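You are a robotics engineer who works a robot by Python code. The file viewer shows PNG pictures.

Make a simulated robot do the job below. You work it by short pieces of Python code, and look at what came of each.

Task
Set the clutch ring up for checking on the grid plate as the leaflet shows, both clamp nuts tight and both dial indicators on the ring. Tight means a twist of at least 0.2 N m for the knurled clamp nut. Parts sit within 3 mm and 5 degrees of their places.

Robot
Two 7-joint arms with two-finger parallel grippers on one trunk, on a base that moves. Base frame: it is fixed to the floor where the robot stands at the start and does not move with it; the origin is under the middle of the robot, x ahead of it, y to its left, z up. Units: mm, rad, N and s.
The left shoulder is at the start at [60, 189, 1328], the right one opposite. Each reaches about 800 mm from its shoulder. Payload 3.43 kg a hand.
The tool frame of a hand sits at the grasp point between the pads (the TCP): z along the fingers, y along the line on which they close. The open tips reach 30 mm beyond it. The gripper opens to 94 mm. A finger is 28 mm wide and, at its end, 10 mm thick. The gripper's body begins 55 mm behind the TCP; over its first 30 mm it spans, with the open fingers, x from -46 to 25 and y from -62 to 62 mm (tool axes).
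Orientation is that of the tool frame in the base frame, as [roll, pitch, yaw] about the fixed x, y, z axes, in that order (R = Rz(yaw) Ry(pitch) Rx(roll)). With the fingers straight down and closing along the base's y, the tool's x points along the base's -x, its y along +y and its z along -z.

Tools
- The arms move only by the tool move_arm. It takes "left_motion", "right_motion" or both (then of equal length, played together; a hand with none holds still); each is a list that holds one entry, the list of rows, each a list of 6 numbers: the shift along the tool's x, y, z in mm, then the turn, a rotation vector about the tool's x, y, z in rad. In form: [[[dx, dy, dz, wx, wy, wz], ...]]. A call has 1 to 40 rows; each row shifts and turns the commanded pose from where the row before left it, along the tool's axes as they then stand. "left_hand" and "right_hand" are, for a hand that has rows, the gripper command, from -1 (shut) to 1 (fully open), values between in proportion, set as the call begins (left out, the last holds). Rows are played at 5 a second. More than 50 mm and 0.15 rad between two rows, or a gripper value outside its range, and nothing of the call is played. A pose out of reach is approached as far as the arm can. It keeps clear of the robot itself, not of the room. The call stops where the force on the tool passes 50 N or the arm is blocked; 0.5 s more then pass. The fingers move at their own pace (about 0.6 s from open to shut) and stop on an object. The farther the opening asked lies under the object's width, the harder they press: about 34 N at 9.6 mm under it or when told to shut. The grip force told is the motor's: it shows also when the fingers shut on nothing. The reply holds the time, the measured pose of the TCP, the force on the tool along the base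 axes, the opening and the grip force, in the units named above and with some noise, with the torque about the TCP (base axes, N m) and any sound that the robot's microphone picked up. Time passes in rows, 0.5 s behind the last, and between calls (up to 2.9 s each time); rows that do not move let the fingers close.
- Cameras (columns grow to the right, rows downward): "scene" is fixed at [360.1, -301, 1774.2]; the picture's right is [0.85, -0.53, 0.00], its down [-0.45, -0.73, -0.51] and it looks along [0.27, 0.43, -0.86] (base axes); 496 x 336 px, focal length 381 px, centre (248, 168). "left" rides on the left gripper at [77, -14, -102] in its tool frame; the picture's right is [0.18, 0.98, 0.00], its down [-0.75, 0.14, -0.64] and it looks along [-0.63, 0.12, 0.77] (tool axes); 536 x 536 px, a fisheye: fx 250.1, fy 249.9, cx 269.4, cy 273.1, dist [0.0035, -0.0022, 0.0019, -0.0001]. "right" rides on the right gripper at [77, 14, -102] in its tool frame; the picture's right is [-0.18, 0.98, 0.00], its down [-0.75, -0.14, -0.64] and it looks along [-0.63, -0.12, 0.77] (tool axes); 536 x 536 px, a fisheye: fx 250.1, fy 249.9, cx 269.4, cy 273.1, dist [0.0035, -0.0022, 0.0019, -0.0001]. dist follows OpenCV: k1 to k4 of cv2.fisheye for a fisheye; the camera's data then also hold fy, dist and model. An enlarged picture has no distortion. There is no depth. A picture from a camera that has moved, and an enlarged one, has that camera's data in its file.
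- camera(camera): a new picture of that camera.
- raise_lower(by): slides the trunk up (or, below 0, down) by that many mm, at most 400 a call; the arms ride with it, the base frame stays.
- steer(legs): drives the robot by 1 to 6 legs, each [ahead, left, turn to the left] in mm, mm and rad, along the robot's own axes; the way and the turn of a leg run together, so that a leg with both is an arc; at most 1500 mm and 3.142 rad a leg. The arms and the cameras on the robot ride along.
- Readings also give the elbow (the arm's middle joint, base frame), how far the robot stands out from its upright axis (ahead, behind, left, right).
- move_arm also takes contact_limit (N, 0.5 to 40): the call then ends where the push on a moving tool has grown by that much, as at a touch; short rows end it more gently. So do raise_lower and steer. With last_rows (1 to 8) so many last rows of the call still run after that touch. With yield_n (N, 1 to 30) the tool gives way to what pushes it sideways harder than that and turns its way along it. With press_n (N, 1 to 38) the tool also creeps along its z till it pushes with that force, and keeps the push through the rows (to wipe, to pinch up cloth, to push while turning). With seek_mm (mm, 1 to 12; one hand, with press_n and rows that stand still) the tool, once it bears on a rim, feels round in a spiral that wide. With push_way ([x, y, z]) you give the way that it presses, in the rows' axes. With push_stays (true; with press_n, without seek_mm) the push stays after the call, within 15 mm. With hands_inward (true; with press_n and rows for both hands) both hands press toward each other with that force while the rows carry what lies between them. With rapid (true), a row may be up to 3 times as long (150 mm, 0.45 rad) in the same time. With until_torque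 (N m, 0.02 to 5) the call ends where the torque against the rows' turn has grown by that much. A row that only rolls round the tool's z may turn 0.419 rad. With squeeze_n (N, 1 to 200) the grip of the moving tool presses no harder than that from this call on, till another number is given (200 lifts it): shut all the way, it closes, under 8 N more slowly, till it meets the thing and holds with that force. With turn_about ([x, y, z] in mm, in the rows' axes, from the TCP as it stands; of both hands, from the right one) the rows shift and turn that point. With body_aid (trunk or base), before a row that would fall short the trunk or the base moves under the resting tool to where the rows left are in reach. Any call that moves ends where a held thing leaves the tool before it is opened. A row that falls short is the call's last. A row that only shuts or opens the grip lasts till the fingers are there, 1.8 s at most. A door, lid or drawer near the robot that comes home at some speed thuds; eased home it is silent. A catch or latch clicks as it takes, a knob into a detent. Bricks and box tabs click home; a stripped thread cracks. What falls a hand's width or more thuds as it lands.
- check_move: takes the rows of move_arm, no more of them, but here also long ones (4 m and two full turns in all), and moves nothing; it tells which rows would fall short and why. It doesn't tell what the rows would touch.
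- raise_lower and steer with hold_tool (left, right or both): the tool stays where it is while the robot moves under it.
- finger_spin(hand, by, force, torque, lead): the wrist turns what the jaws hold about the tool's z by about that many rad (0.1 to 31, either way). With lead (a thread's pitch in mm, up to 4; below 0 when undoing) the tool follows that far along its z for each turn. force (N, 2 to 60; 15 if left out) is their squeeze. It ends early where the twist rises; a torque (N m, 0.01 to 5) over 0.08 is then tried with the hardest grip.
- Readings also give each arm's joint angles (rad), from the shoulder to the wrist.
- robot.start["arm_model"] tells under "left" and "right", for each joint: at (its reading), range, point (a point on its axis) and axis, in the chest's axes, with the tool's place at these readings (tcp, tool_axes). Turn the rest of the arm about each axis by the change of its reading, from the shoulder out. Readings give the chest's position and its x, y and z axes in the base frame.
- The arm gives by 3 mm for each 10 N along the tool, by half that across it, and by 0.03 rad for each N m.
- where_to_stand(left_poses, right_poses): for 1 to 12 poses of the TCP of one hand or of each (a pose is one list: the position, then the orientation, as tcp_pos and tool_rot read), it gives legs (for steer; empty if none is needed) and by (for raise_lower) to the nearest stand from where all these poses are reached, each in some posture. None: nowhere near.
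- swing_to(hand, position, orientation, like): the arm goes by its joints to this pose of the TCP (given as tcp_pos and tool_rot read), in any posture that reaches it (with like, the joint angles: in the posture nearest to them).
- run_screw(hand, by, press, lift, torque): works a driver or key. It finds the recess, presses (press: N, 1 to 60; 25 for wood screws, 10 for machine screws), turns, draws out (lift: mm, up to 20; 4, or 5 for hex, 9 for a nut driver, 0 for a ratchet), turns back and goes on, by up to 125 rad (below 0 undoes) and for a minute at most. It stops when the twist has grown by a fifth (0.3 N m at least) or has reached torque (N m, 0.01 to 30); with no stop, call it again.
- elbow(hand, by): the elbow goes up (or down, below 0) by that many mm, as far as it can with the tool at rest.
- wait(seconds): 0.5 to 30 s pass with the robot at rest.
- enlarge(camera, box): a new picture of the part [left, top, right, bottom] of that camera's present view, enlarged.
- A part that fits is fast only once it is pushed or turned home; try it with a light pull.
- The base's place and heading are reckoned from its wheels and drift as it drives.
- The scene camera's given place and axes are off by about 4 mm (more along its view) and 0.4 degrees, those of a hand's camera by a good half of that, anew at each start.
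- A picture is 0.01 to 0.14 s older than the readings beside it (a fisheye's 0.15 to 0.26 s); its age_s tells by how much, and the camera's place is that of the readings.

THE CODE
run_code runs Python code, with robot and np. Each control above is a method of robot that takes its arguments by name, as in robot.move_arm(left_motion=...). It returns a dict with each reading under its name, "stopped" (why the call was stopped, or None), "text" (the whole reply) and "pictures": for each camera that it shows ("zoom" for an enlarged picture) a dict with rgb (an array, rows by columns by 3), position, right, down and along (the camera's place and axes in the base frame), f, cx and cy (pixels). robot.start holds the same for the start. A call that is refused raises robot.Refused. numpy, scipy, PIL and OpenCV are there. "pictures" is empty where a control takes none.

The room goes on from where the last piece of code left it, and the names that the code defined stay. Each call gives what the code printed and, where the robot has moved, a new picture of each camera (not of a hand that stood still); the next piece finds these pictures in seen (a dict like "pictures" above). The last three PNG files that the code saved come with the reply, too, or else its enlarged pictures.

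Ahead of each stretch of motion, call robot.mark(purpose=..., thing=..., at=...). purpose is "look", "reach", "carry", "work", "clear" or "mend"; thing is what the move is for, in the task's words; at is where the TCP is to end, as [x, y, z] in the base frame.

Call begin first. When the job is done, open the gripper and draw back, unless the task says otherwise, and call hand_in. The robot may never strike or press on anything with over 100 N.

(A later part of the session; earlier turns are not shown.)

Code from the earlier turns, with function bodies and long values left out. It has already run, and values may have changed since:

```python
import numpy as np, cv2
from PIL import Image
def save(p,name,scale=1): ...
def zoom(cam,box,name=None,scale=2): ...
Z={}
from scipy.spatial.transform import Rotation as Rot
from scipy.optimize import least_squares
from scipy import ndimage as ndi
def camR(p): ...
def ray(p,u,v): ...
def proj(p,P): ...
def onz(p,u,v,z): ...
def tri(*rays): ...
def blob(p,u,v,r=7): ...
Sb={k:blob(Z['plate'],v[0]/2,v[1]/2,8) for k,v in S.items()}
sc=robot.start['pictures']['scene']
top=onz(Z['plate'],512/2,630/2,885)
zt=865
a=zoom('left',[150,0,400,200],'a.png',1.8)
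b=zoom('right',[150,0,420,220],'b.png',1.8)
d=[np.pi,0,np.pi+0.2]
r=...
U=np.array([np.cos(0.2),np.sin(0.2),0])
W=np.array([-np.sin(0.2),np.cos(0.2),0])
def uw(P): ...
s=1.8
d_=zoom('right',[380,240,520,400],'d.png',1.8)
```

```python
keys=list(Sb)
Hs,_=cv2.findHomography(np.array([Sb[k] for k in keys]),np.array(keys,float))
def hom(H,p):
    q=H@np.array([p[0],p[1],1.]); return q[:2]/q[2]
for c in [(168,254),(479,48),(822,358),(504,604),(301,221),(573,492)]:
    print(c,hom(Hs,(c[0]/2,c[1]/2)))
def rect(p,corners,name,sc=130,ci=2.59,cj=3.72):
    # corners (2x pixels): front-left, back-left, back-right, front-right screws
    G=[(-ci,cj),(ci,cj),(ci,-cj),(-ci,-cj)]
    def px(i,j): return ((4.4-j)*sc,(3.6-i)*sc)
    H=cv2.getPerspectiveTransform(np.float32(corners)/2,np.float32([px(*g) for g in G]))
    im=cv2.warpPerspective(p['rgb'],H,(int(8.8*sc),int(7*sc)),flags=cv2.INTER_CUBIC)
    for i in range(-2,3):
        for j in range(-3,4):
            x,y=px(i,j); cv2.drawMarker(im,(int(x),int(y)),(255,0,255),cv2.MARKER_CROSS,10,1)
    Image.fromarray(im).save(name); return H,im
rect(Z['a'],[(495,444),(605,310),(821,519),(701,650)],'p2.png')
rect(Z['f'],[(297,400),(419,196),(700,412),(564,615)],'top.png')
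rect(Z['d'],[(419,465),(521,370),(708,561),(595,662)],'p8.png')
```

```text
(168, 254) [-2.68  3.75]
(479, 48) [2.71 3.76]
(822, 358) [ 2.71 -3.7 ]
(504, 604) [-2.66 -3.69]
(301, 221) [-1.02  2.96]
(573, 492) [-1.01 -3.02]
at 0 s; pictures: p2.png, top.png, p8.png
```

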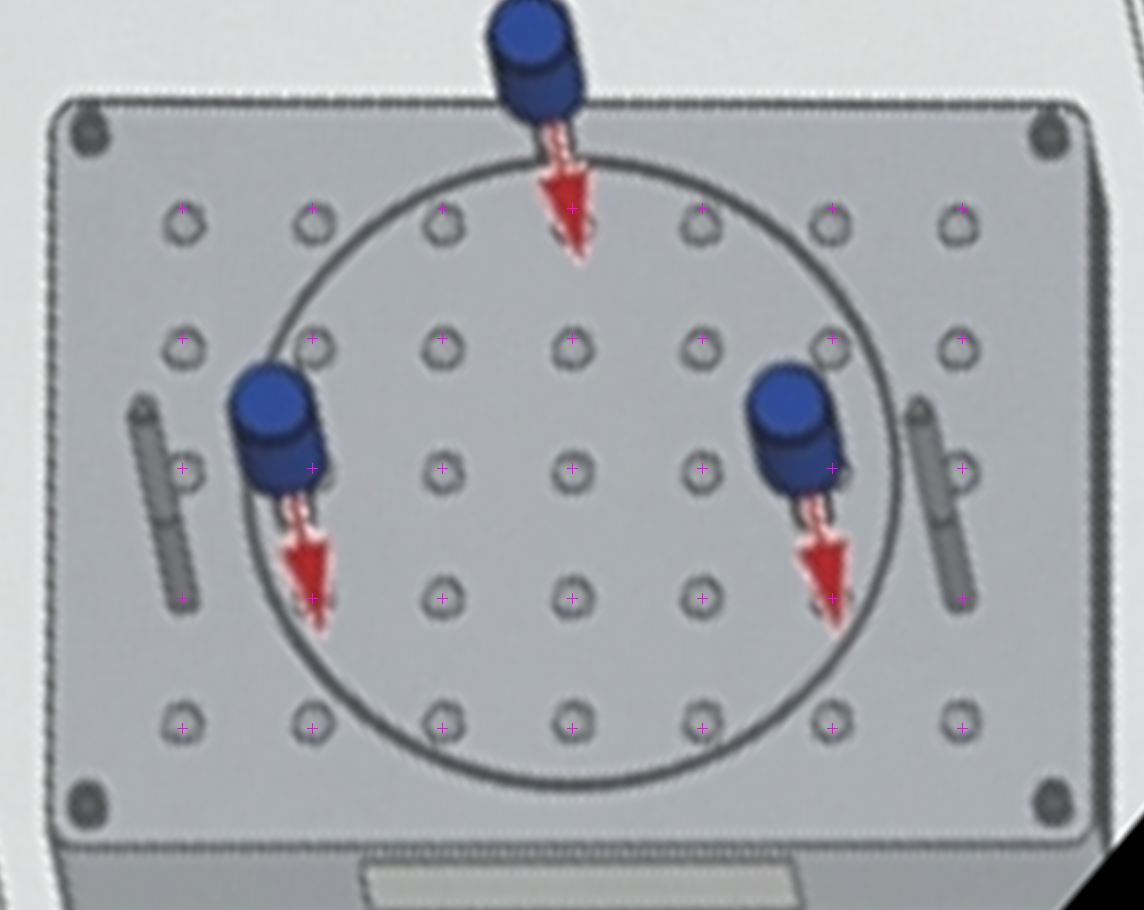

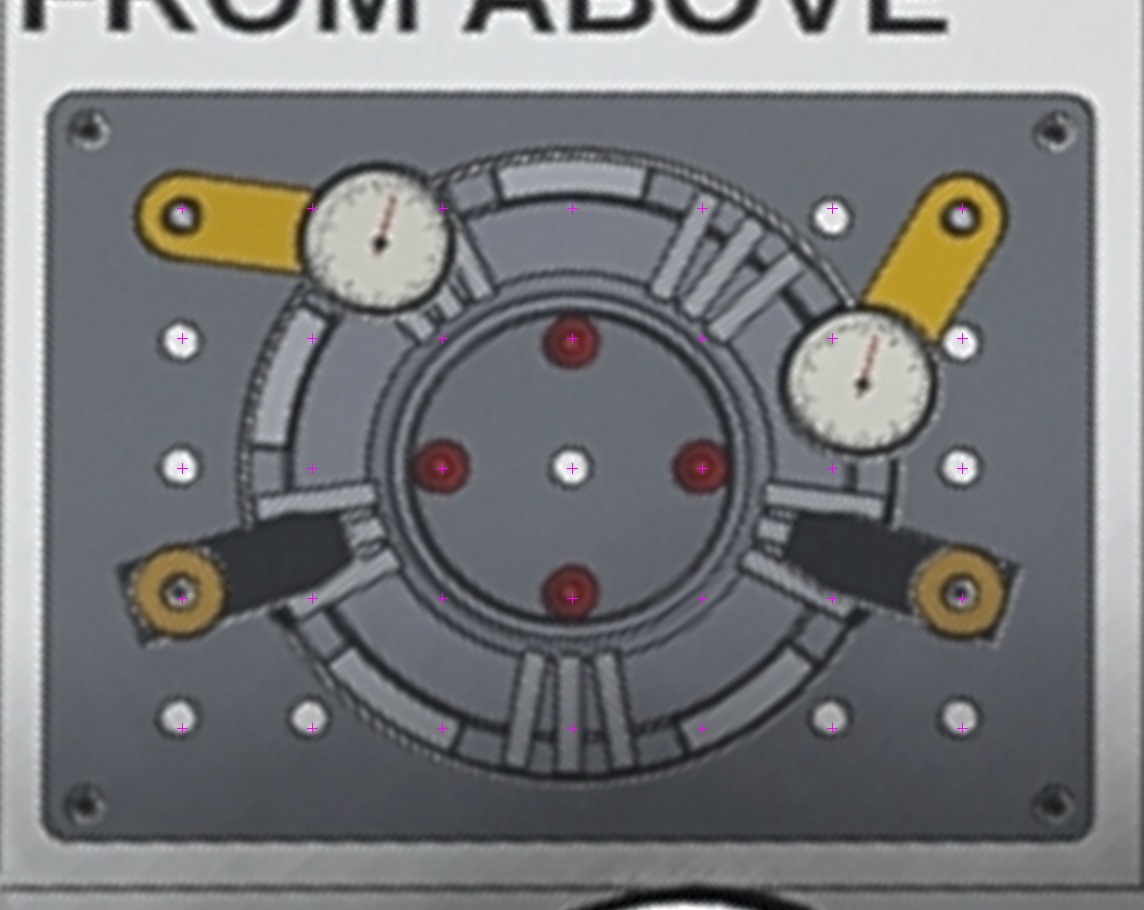

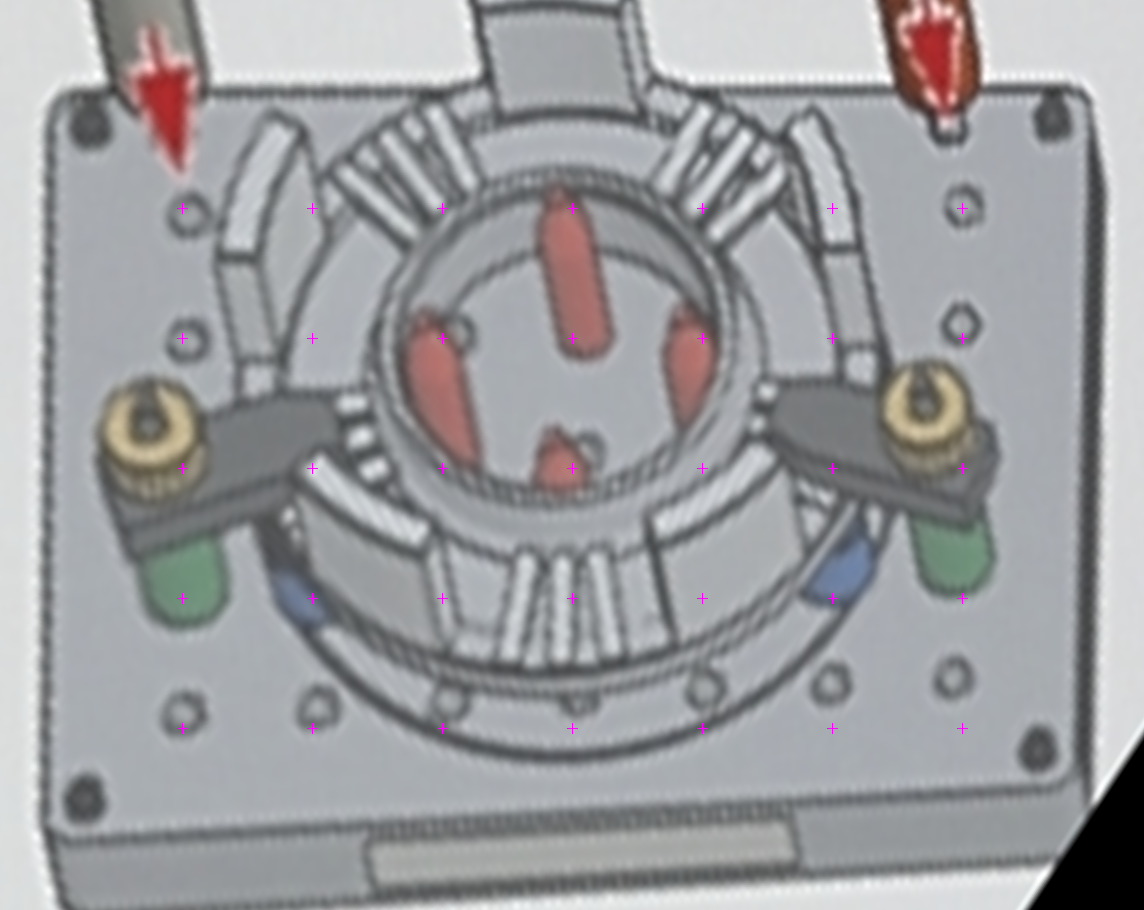

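```python
pt=zoom('scene',[318,112,358,156])
print(pt['f'],pt['cx'],pt['cy'])
Ht,im=rect(Z['f'],[(297,400),(419,196),(700,412),(564,615)],'top.png',ci=2.69,cj=3.72)
# refine by the white holes
obs={(1,3):(406,282),(0,3):(383,320),(-2,3):(338,394),(-2,2):(373,423),(0,0):(492,406),(-2,-2):(517,538),(-2,-3):(554,568),(0,-3):(604,494),(1,-3):(629,456),(2,-2):(616,387)}
inv=dict(Z['f']); inv['rgb']=255-Z['f']['rgb']
ob={k:blob(inv,v[0]/2,v[1]/2,5) for k,v in obs.items()}
ob[(2,3)]=np.array([429,243])/2; ob[(2,-3)]=np.array([655,418])/2
ob[(-1,3)]=np.array([360,358])/2; ob[(-1,-3)]=np.array([579,531])/2
Htop,_=cv2.findHomography(np.array(list(ob.values())),np.array(list(ob),float))
for k in ob: print(k,hom(Htop,ob[k]))
for n,c in dict(dialL=(481,295),dialR=(592,446)).items():
    q=blob(Z['f'],c[0]/2,c[1]/2,2); g=hom(Htop,q); print(n,q*2,g)
    post=np.array([2,3 if n=='dialL' else -3]); v=g-post; print(' len',np.linalg.norm(v),'ang',np.degrees(np.arctan2(v[1],v[0])),'ring r',np.linalg.norm(g),'ring ang',np.degrees(np.arctan2(g[1],g[0])))
sc_=130
A=np.array([[0,-sc_,4.4*sc_],[-sc_,0,3.6*sc_],[0,0,1]])
im=cv2.warpPerspective(Z['f']['rgb'],A@Htop,(int(8.8*sc_),int(7*sc_)),flags=cv2.INTER_LANCZOS4)
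for i in range(-2,3):
    for j in range(-3,4): cv2.drawMarker(im,(int((4.4-j)*sc_),int((3.6-i)*sc_)),(255,0,255),cv2.MARKER_CROSS,10,1)
Image.fromarray(im).save('top.png')
g=zoom('scene',[288,85,338,135],'g.png',2.5)
h=zoom('scene',[250,60,300,110],'h.png',2.5)
```

```text
2911.7 -439.3 427.6
(1, 3) [1.01 3.  ]
(0, 3) [0.01 3.01]
(-2, 3) [-2.    3.01]
(-2, 2) [-2.    2.01]
(0, 0) [0. 0.]
(-2, -2) [-2. -2.]
(-2, -3) [-2. -3.]
(0, -3) [ 0.   -2.99]
(1, -3) [ 1.   -2.99]
(2, -2) [ 2.   -1.99]
(2, 3) [2. 3.]
(2, -3) [ 1.99 -3.02]
(-1, 3) [-1.01  2.98]
(-1, -3) [-1.   -3.01]
dialL [480.23 294.34] [1.79 1.48]
 len 1.538557845295317 ang -97.75078010048036 ring r 2.3216725306651567 ring ang 39.45948946965918
dialR [591.59 445.37] [ 0.67 -2.24]
 len 1.5284505926294976 ang 150.14902912686145 ring r 2.338555370282207 ring ang -73.24036095882074
at 0 s; pictures: top.png, g.png, h.png
```

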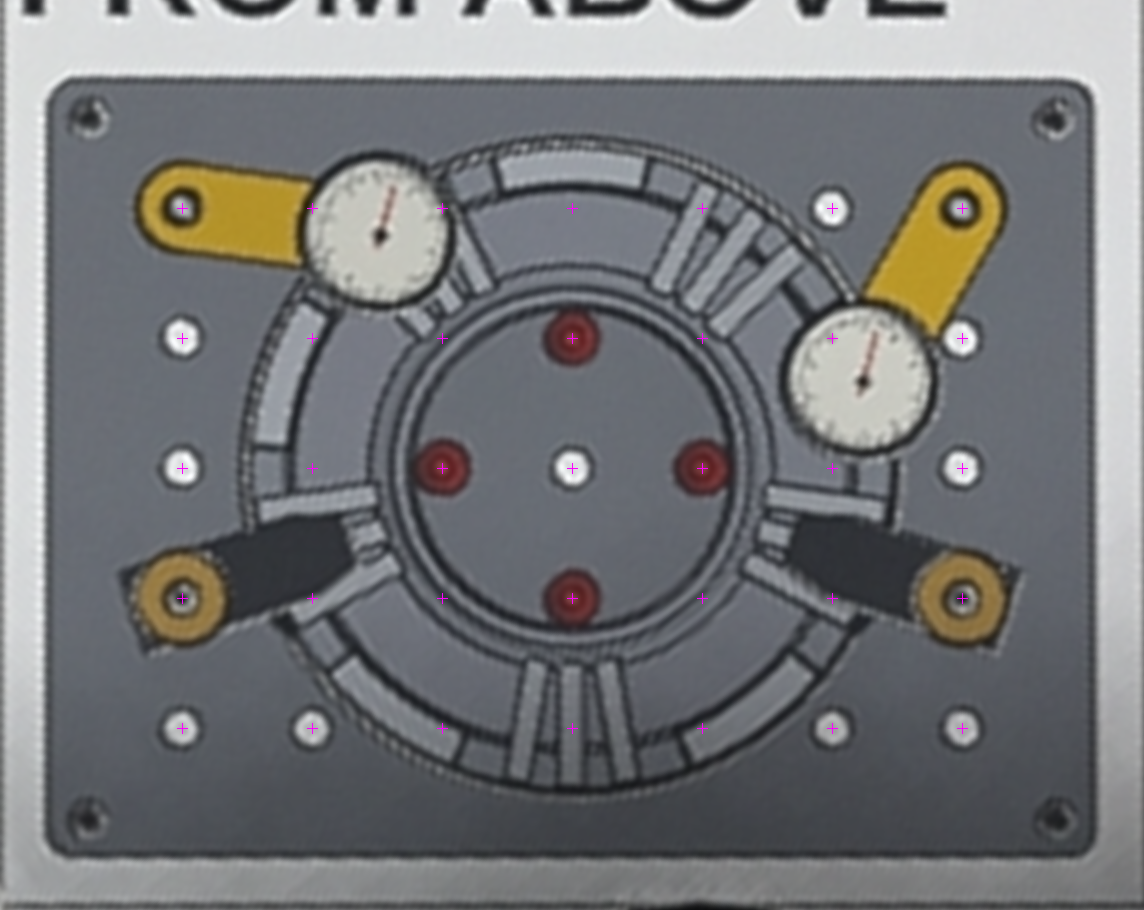

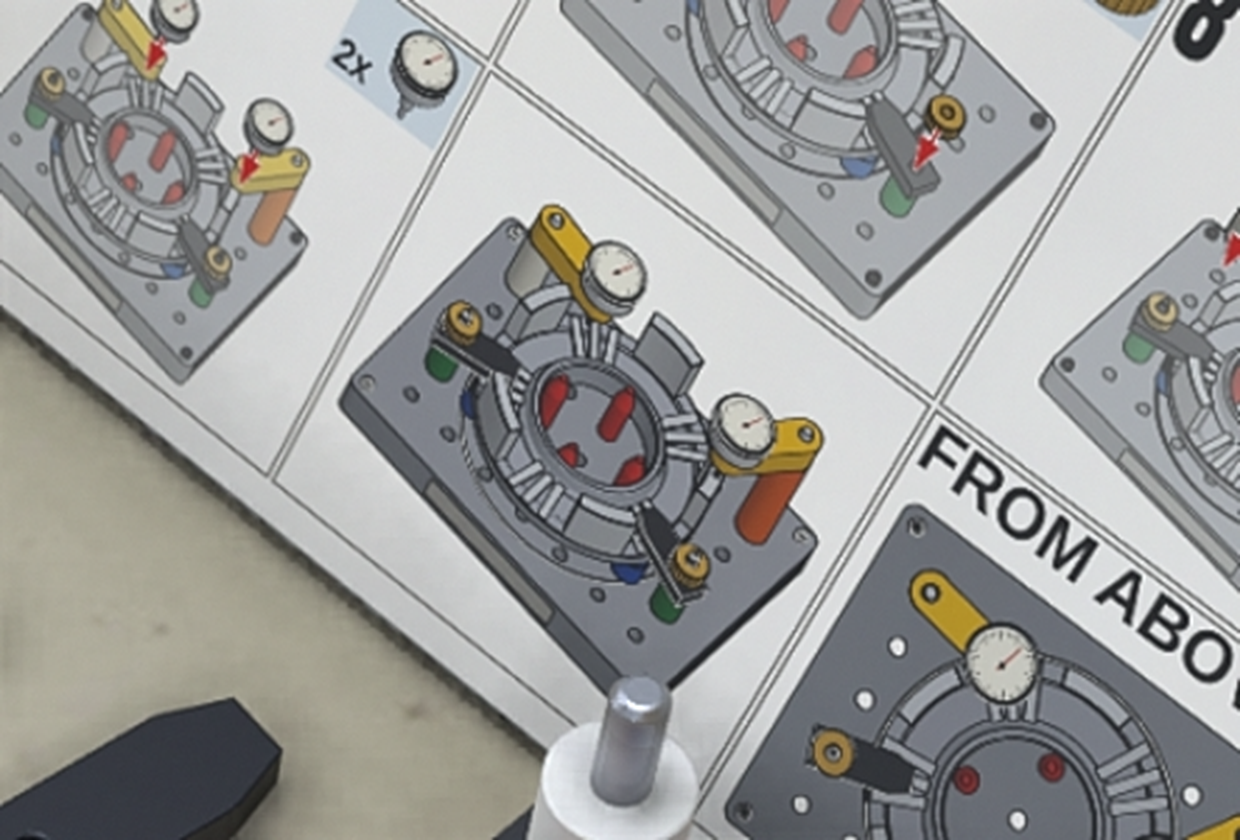

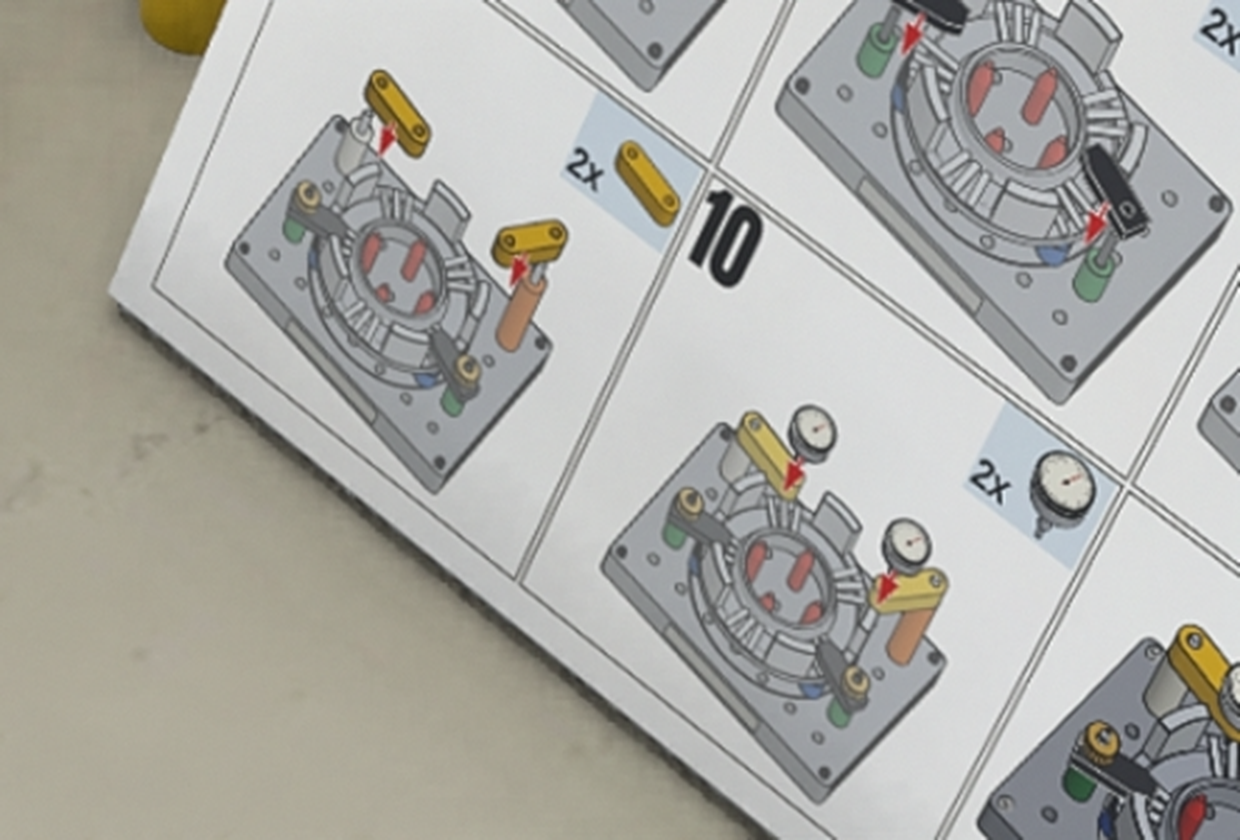

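```python
s=1.8
for n,px in dict(legRfoot=(215,446),legR2foot=(138,480),legLfoot=(722,235),legL2foot=(820,192)).items():
    X=onz(c,px[0]/s,px[1]/s,0); print(n,X,uw(X))
for z in (100,150,200,250,300):
    print('shelf',z,uw(onz(c,235/s,539/s,z)),uw(onz(c,805/s,304/s,z)), 'base',onz(c,130/s,80/s,z),onz(c,420/s,3/s,z))
e=zoom('scene',[0,180,240,336],'e.png',2)
f=zoom('left',[170,0,300,100],'f.png',1.8)
g=zoom('right',[190,0,330,110],'g.png',1.8)
```

```text
Traceback (most recent call last):
  File "code12", line 4, in <module>
    X=onz(c,px[0]/s,px[1]/s,0); print(n,X,uw(X))
  File "code6", line 24, in onz
    o,d=ray(p,u,v); return o+d*(z-o[2])/d[2]
        ~~~^^^^^^^
  File "code6", line 8, in ray
    x=(u-p['cx'])/p['f']; y=(v-p['cy'])/p.get('fy',p['f'])
         ~^^^^^^
TypeError: tuple indices must be integers or slices, not str
at 0 s; pictures: none, as the robot has not moved
```

```python
s=1.8
Z['under']=c=zoom('right',[215,110,400,250])
for n,px in dict(legRfoot=(215,446),legR2foot=(138,480),legLfoot=(722,235),legL2foot=(820,192)).items():
    X=onz(c,px[0]/s,px[1]/s,0); print(n,X,uw(X))
for z in (100,150,200,250,300):
    print('shelf',z,uw(onz(c,235/s,539/s,z)),uw(onz(c,805/s,304/s,z)), 'base',onz(c,130/s,80/s,z),onz(c,420/s,3/s,z))
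e=zoom('scene',[0,180,240,336],'e.png',2)
f=zoom('left',[170,0,300,100],'f.png',1.8)
g=zoom('right',[190,0,330,110],'g.png',1.8)
```

```text
legRfoot [ 541.4  -116.95    0.  ] [ 507.37 -222.18    0.  ]
legR2foot [ 560.04 -211.81    0.  ] [ 506.79 -318.85    0.  ]
legLfoot [445.71 426.3    0.  ] [521.52 329.25   0.  ]
legL2foot [427.75 517.69   0.  ] [522.07 422.39   0.  ]
shelf 100 [ 581.71 -226.81  100.  ] [586.94 366.16 100.  ] base [ 226.26 -118.81  100.  ] [223.94 130.29 100.  ]
shelf 150 [ 568.08 -219.74  150.  ] [573.08 347.67 150.  ] base [ 228.26 -114.07  150.  ] [226.04 124.29 150.  ]
shelf 200 [ 554.45 -212.68  200.  ] [559.22 329.18 200.  ] base [ 230.26 -109.33  200.  ] [228.14 118.29 200.  ]
shelf 250 [ 540.82 -205.61  250.  ] [545.37 310.69 250.  ] base [ 232.25 -104.6   250.  ] [230.23 112.3  250.  ]
shelf 300 [ 527.18 -198.55  300.  ] [531.51 292.2  300.  ] base [234.25 -99.86 300.  ] [232.33 106.3  300.  ]
at 0 s; pictures: e.png, f.png, g.png
```

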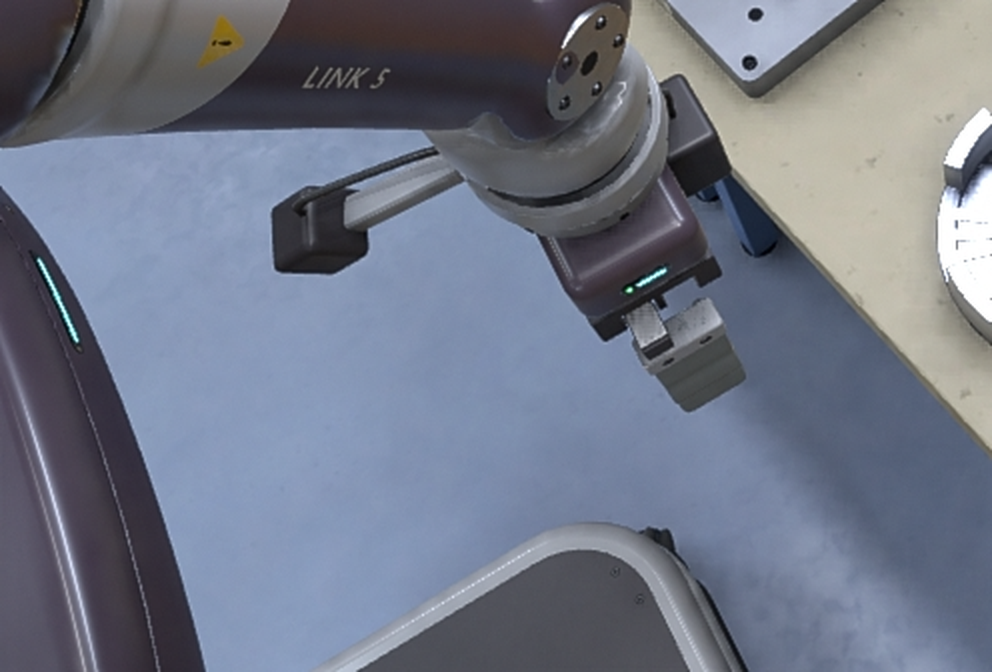

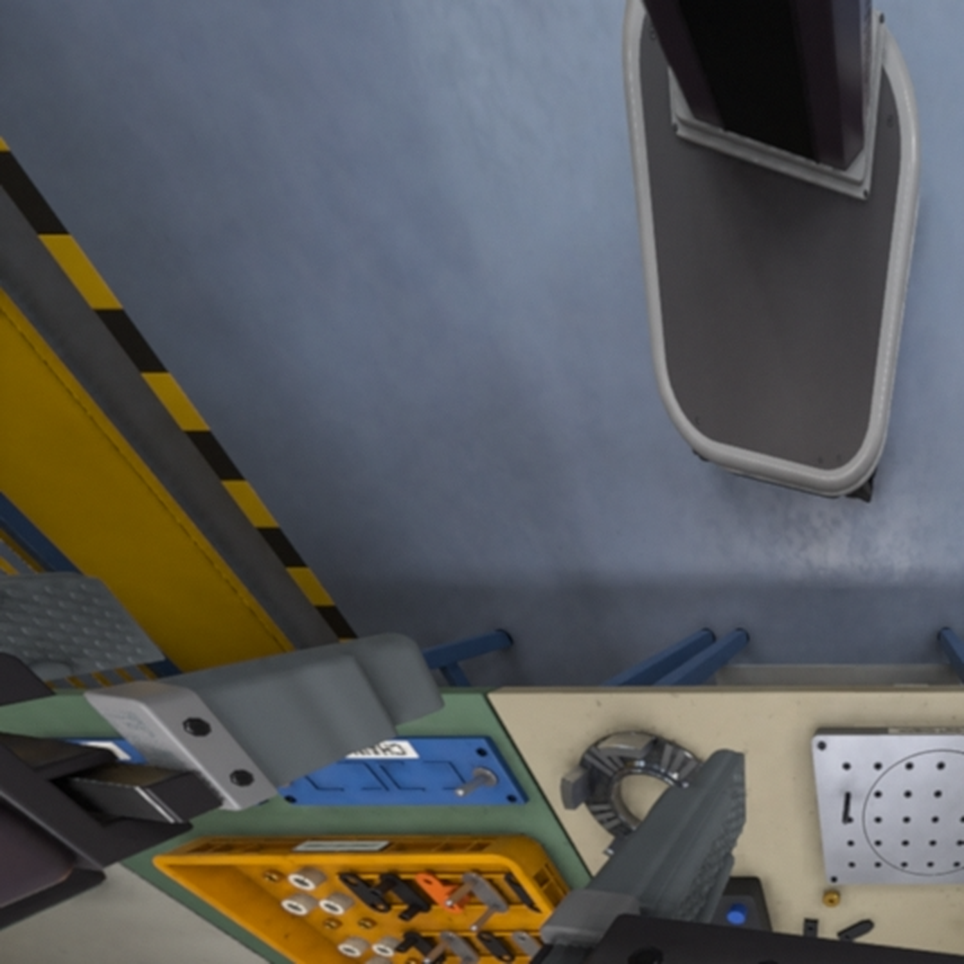

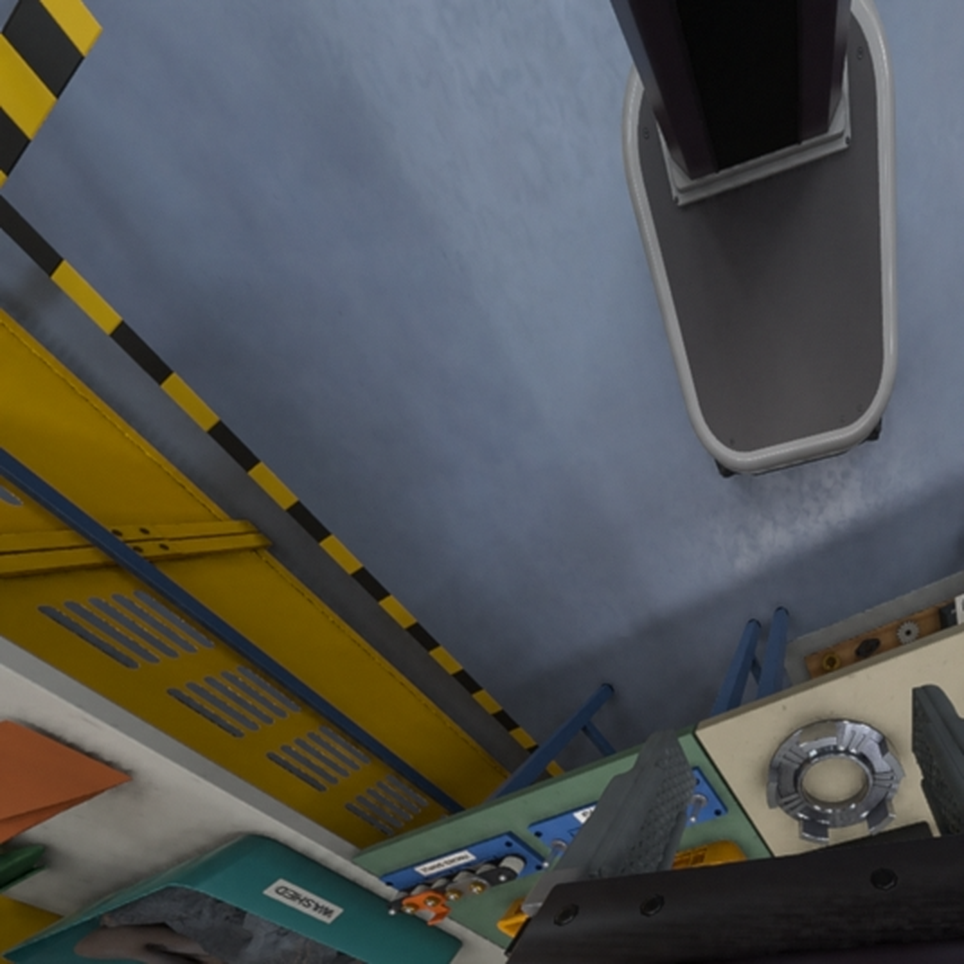

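```python
def adj(p,x):
    # x: shift (3) and turn (3) in the camera's own axes
    q=dict(p); R=camR(p); q['position']=np.array(p['position'])+R@x[:3]
    R2=R@Rot.from_rotvec(x[3:6]).as_matrix(); q['right'],q['down'],q['along']=R2.T
    return q
def gridP(g,i,j,h=0.):
    c,s=np.cos(g[3]),np.sin(g[3]); i=np.asarray(i,float); j=np.asarray(j,float)
    return np.stack([g[0]+g[4]*(i*c-j*s),g[1]+g[4]*(i*s+j*c),g[2]+h+0*i],-1)
GR=[(i,j) for i in range(-2,3) for j in range(-3,4) if not(i==-1 and abs(j)==3)]
def findholes(p,g,skip=(),maxoff=1.5,show=None):
    out={}; gr=p['rgb'].astype(float).mean(2); H,Wd=gr.shape
    for k in GR:
        if k in skip: continue
        P=gridP(g,*k); c=proj(p,P)
        ring=proj(p,P+np.array([[np.cos(a),np.sin(a),0] for a in np.linspace(0,6.28,16)])*4.3); rad=np.linalg.norm(ring-c,axis=1).max()
        r=int(rad*(1.5+maxoff))+1
        if not(r<c[0]<Wd-r-1 and r<c[1]<H-r-1): continue
        u0,v0=int(round(c[0])),int(round(c[1])); w=gr[v0-r:v0+r+1,u0-r:u0+r+1]
        hi=np.percentile(w,70); lo=w.min()
        if hi-lo<40: continue
        m=w<(lo+0.42*(hi-lo)); m=ndi.binary_opening(m,iterations=max(1,int(rad/3.5))) if rad>3.5 else m
        lab,n=ndi.label(m); area=0.5*abs(np.sum(ring[:-1,0]*ring[1:,1]-ring[1:,0]*ring[:-1,1]))
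        best=None
        for l in range(1,n+1):
            mm=lab==l
            if mm[0].any() or mm[-1].any() or mm[:,0].any() or mm[:,-1].any(): continue
            if not(0.55*area<mm.sum()<1.5*area): continue
            md=ndi.binary_dilation(mm,iterations=1); wt=np.clip(((hi-w)/(hi-lo)-0.3)/0.4,0,1)*md
            yy,xx=np.mgrid[-r:r+1,-r:r+1]; q=np.array([u0+(wt*xx).sum()/wt.sum(),v0+(wt*yy).sum()/wt.sum()])
            if best is None or np.linalg.norm(q-c)<np.linalg.norm(best-c): best=q
        if best is not None: out[k]=best
    return out
g0=np.array([524.5,334.8,885,0.2,35.5])
Z['Rplate']=zoom('right',[385,165,505,270])
Z['Splate']=zoom('scene',[125,100,235,185])
O={n:findholes(Z[n],g0) for n in ('Splate','Lplate','Rplate')}
print({n:len(o) for n,o in O.items()})
def res(x):
    g=x[:5]; r=[]
    for n,o,sp,sr in (('Splate',5,4,0.007/1.7),('Lplate',11,1.5,0.0025),('Rplate',17,1.5,0.0025)):
        q=adj(Z[n],x[o:o+6]); K=np.array(list(O[n]))
        r+=list(((proj(q,gridP(g,K[:,0],K[:,1]))-np.array(list(O[n].values())))/0.3).ravel())
        r+=list(x[o:o+3]/sp)+list(x[o+3:o+6]/sr)
    return np.array(r)
sol=least_squares(res,np.r_[g0,np.zeros(18)],loss='soft_l1',x_scale='jac')
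cov=np.linalg.inv(sol.jac.T@sol.jac); sd=np.sqrt(np.diag(cov))
np.set_printoptions(precision=4)
print(sol.x[:5],sd[:5]); print(sol.x[5:].reshape(3,6)); print(sd[5:].reshape(3,6)); print(np.sqrt(np.mean(sol.fun**2)))
np.set_printoptions(precision=2)
```

```text
{'Splate': 32, 'Lplate': 29, 'Rplate': 6}
[530.8715 337.073  870.4206   0.1886  36.3876] [2.2114 2.0301 3.3012 0.002  0.23  ]
[[ 5.7378  0.4262 -0.2068 -0.0058 -0.      0.0092]
 [-0.3045 -0.8664  0.4217  0.0001 -0.0005 -0.0003]
 [ 0.6789  0.3525 -0.8746 -0.0002  0.0018  0.0001]]
[[2.8961 1.9069 3.4162 0.0014 0.0016 0.0019]
 [1.3519 1.3704 1.3228 0.0013 0.0017 0.0017]
 [1.3279 1.2759 1.4815 0.0022 0.0026 0.0019]]
0.28377893434506485
at 0 s; pictures: 034_zoom.png, 035_zoom.png
```

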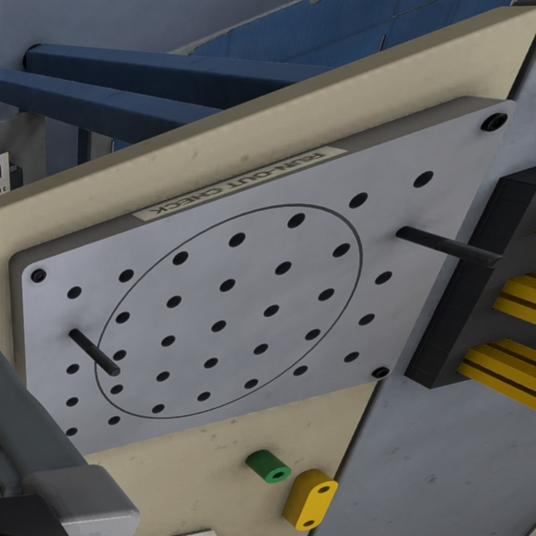

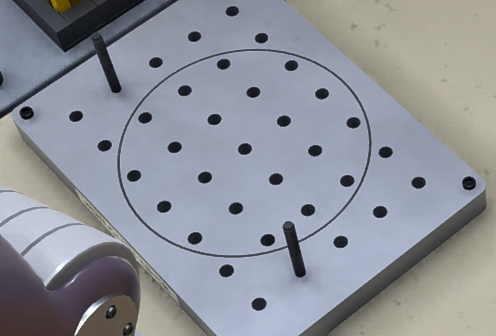

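```python
for it in range(2):
    x=sol.x
    O={n:findholes(adj(Z[n],x[o:o+6]),x[:5],maxoff=0.8) for n,o in (('Splate',5),('Lplate',11),('Rplate',17))}
    print({n:len(o) for n,o in O.items()})
    sol=least_squares(res,x,loss='soft_l1',x_scale='jac')
cov=np.linalg.inv(sol.jac.T@sol.jac); sd=np.sqrt(np.diag(cov))
np.set_printoptions(precision=4)
print(sol.x[:5],sd[:5]); print(sol.x[5:].reshape(3,6)); print(sd[5:].reshape(3,6)); print(np.sqrt(np.mean(sol.fun**2)))
np.set_printoptions(precision=2)
G=sol.x[:5].copy(); XS=sol.x[5:11].copy(); XL=sol.x[11:17].copy(); XR=sol.x[17:23].copy()
Z['g2']=zoom('scene',[352,128,418,184],'a.png')
Z['str']=zoom('scene',[235,105,315,160],'b.png')
Z['rk2']=zoom('scene',[268,135,350,200],'c.png')
```

```text
{'Splate': 32, 'Lplate': 29, 'Rplate': 33}
{'Splate': 32, 'Lplate': 29, 'Rplate': 33}
[531.2944 337.1892 869.6475   0.1888  36.4225] [2.2716 2.0414 3.2521 0.0018 0.2281]
[[ 6.3688  0.5721 -0.4112 -0.0058 -0.0001  0.009 ]
 [-0.3598 -0.9337  0.7904  0.0001 -0.0004 -0.0005]
 [ 0.7136  0.3797 -1.4555 -0.001   0.0005 -0.0006]]
[[2.8311 1.843  3.3992 0.0014 0.0016 0.0017]
 [1.351  1.3145 1.4394 0.0013 0.0017 0.0016]
 [1.3068 1.2411 1.5555 0.001  0.0013 0.0015]]
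0.26018007500149176
at 0 s; pictures: a.png, b.png, c.png
```

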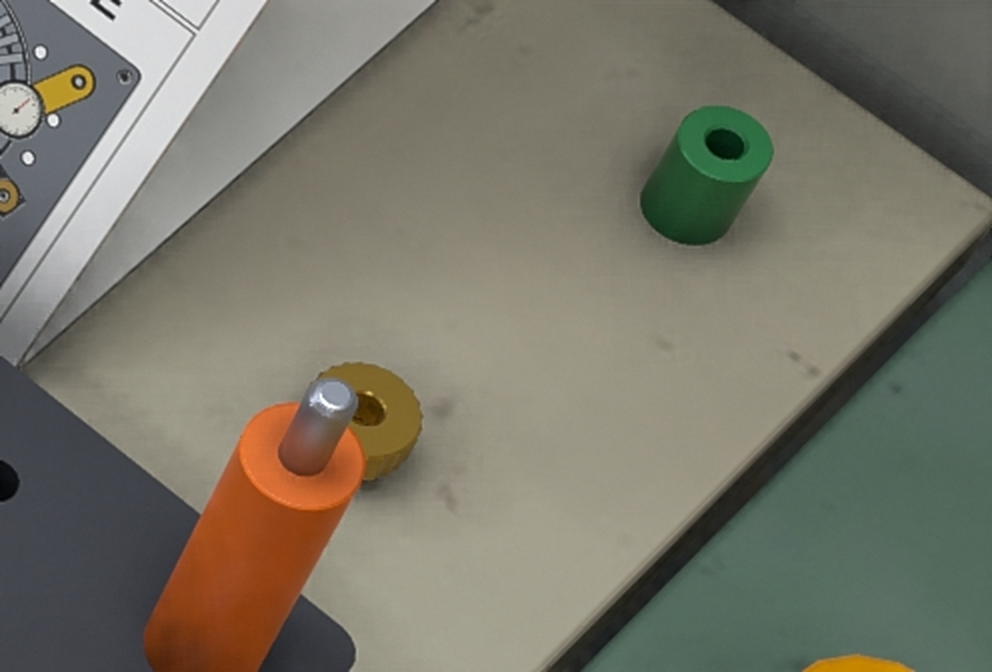

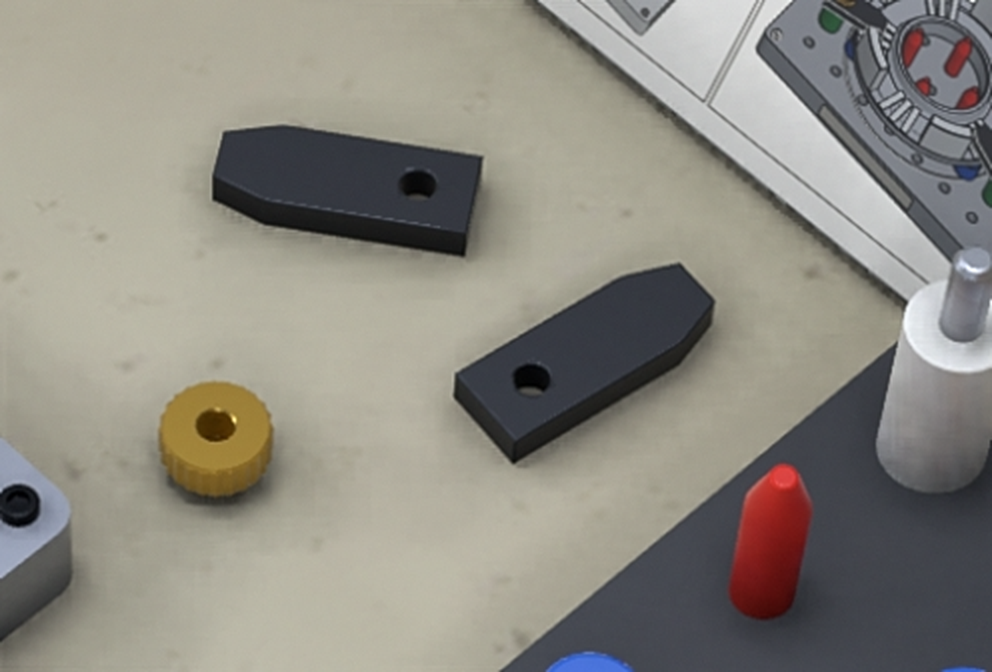

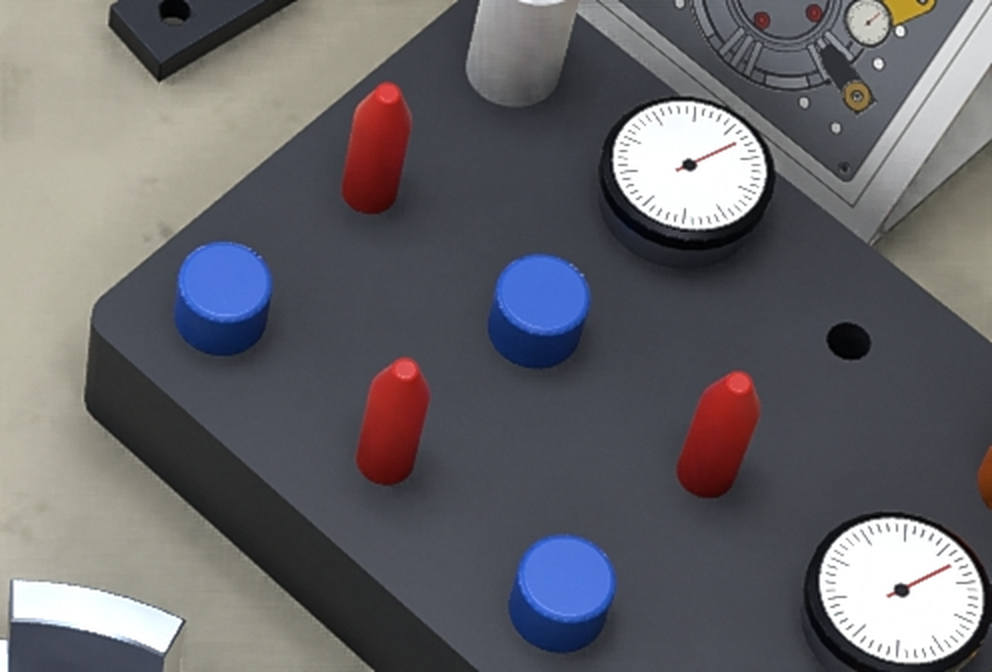

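```python
def SC(n): return adj(Z[n],XS)
U=np.array([np.cos(G[3]),np.sin(G[3]),0]);W=np.array([-np.sin(G[3]),np.cos(G[3]),0])
def vert(p,pb,pt,zb,s=2):
    # a vertical from a foot pixel at height zb: height of the top pixel
    B=onz(p,pb[0]/s,pb[1]/s,zb); X,e=tri(ray(p,pt[0]/s,pt[1]/s),(B,np.array([0,0,1.]))); return B,X[2]-zb,e[0]
zp=G[2]
print('plate',uw(np.r_[G[:3]]),'thick',vert(SC('plate'),(512,630),(512,654),zp),vert(SC('plate'),(847,367),(846,392),zp))
print('studs',vert(SC('plate'),(573,491),(556,421),zp),vert(SC('plate'),(301,220),(272,141),zp))
zt=zp-20
def rep(n,t): print(n,t[0],'uw',uw(t[0]),'h %.1f'%t[1],'e %.1f'%t[2])
rep('green2',vert(SC('g2'),(690,203),(725,144),zt))
rep('green1',vert(SC('far'),(211,572),(206,513),zt))
rep('strap corner',vert(SC('str'),(513,462),(514,441),zt))
rep('strap corner',vert(SC('str'),(465,254),(466,232),zt))
rep('rack corner',vert(SC('rack'),(553,660),(565,626),zt))
rep('rack corner',vert(SC('rk2'),(87,402),(93,315),zt))
rep('y1',vert(SC('far'),(217,390),(213,346),zt))
for n,zn,px,h in [('nut1','str',(216,424),16),('nut2','g2',(366,408),16),('s1hole','str',(418,185),9),('s1tip','str',(218,153),9),('s2hole','str',(532,379),9),('s2tip','str',(697,282),9),('y1a','far',(213,346),22),('y1b','far',(345,259),22),('y2a','far',(573,219),22),('y2b','far',(661,111),22)]:
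    X=onz(SC(zn),px[0]/2,px[1]/2,zt+h); print(n,X,uw(X))
for n,px in dict(leafL=(246,78),leafR=(346,158),leafback=(385,121),tabFR=(263,308),tabBR=(426,145)).items():
    print(n,uw(onz(adj(sc,XS),*px,zt)))
Rr=adj(d_,XR)
X,e=tri(ray(Rr,522/1.8,745/1.8),ray(Rr,522/1.8,745/1.8)) if 0 else (None,None)
B=onz(Rr,304/1.8,328/1.8,zt); print('leaflet foot L',uw(B))
o,dd=ray(Rr,522/1.8,745/1.8); t=(B@W-o@W)/(dd@W); print('leaflet top L',uw(o+t*dd))
B=onz(adj(sc,XS),346,158,zt);o,dd=ray(adj(sc,XS),410,64); t=(B@W-o@W)/(dd@W); print('leaflet top R',uw(o+t*dd))
for n,px in dict(y1a=(454,274),y1b=(434,318),y2a=(363,376),y2b=(369,406),g1=(393,253)).items(): print(n,uw(onz(Rr,px[0]/1.8,px[1]/1.8,zt+(22 if n!='g1' else 30))))
```

```text
plate [585.15 231.46 869.65] thick (array([458.04, 172.96, 869.65]), np.float64(-22.08899806374893), np.float64(1.7531962973036836)) (array([661.21, 212.57, 869.65]), np.float64(-22.359530145958047), np.float64(0.5003872004673614))
studs (array([515.93, 222.54, 869.65]), np.float64(61.92810671519055), np.float64(0.20015058908837127)) (array([474.86, 436.89, 869.65]), np.float64(62.35928045814899), np.float64(0.31847595308196697))
green2 [1067.89  -19.14  849.65] uw [1045.31 -219.27  849.65] h 24.9 e 0.1
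green1 [715.53 453.62 849.65] uw [787.96 311.23 849.65] h 26.2 e 0.3
strap corner [766.43 181.81 849.65] uw [786.94  34.7  849.65] h 8.8 e 0.1
strap corner [791.4  238.96 849.65] uw [822.19  86.14 849.65] h 8.9 e 0.1
rack corner [ 733.69 -109.76  849.65] uw [ 700.04 -245.54  849.65] h 38.6 e 0.9
rack corner [691.06 106.25 849.65] uw [698.72 -25.37 849.65] h 45.8 e 0.2
y1 [755.11 518.79 849.65] uw [839.07 367.82 849.65] h 19.2 e 0.1
nut1 [706.49 220.01 865.65] [735.23  83.47 865.65]
nut2 [952.27 -25.81 865.65] [ 930.5  -204.12  865.65]
s1hole [789.33 257.25 858.65] [823.58 104.5  858.65]
s1tip [753.24 291.99 858.65] [794.66 145.4  858.65]
s2hole [779.92 194.37 858.65] [802.55  44.51 858.65]
s2tip [829.91 196.47 858.65] [852.04  37.18 858.65]
y1a [754.1  516.1  871.65] [837.58 365.36 871.65]
y1b [808.34 526.32 871.65] [892.77 365.22 871.65]
y2a [878.97 502.23 871.65] [957.62 328.3  871.65]
y2b [929.65 528.33 871.65] [1012.31  344.42  871.65]
leafL [896.04 281.77 849.65]
leafR [ 894.03 -138.08  849.65]
leafback [1082.01 -134.57  849.65]
tabFR [ 436.96 -267.96  849.65]
tabBR [1097.41 -268.83  849.65]
leaflet foot L [892.64 286.5  849.65]
leaflet top L [1047.79  286.5  1111.13]
leaflet top R [1045.11 -138.08 1109.61]
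y1a [831.12 362.98 871.65]
y1b [883.28 362.75 871.65]
y2a [948.06 326.42 871.65]
y2b [999.96 341.14 871.65]
g1 [778.6  307.05 879.65]
at 0 s; pictures: none, as the robot has not moved
```

```python
def Rof(rpy): return Rot.from_euler('xyz',rpy).as_matrix()
def pose(r,h): return np.array(r[h+'_tcp_pos'],float),Rof(r[h+'_tool_rot'])
def drawlines(p,lines,name,scale=2,im=None):
    if im is None: im=cv2.resize(p['rgb'],None,fx=scale,fy=scale,interpolation=cv2.INTER_CUBIC)
    for pts,col in lines:
        q=(proj(p,np.array(pts))+0.5)*scale-0.5
        cv2.polylines(im,[np.int32(np.round(q*8))],False,col,1,cv2.LINE_AA,3)
    Image.fromarray(im).save(name); return im
def box(T,R,x0,x1,y0,y1,z):
    return [T+R@np.array(v) for v in [(x0,y0,z),(x1,y0,z),(x1,y1,z),(x0,y1,z),(x0,y0,z)]]
def circ(C,r,R=np.eye(3),n=60): return [np.asarray(C,float)+R@np.array([r*np.cos(a),r*np.sin(a),0]) for a in np.linspace(0,2*np.pi,n)]
T,R=pose(robot.start,'right')
p=adj(zoom('scene',[50,130,230,290]),XS)
L=[(box(T,R,-46,25,-62,62,-55),(255,0,0)),(box(T,R,-46,25,-62,62,-85),(255,128,0)),(box(T,R,-14,14,-57,-47,30),(0,255,0)),(circ(T+R@[0,0,-135],45,R),(0,255,255)),(circ(T+R@[77,14,-102],15,R),(255,255,0))]
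drawlines(p,L,'a.png')
T,R=pose(robot.start,'left')
p=adj(zoom('scene',[0,0,170,150]),XS)
L=[(box(T,R,-46,25,-62,62,-55),(255,0,0)),(box(T,R,-46,25,-62,62,-85),(255,128,0)),(box(T,R,-14,14,-57,-47,30),(0,255,0)),(box(T,R,-14,14,47,57,30),(0,255,0)),(circ(T+R@[0,0,-135],45,R),(0,255,255)),(circ(T+R@[77,-14,-102],15,R),(255,255,0))]
drawlines(p,L,'b.png')
T,R=pose(robot.start,'right')
p=adj(zoom('right',[90,190,450,536]),XR)
L=[(box(T,R,-46,25,-62,62,-55),(255,0,0)),(box(T,R,-46,25,-62,62,-85),(255,128,0)),(box(T,R,-14,14,-57,-47,30),(0,255,0)),(box(T,R,-14,14,47,57,30),(0,255,0)),(box(T,R,-14,14,-57,-47,0),(0,155,0)),(box(T,R,-14,14,47,57,0),(0,155,0))]
_=drawlines(p,L,'c.png')
```

```text
at 0 s; pictures: a.png, b.png, c.png
```

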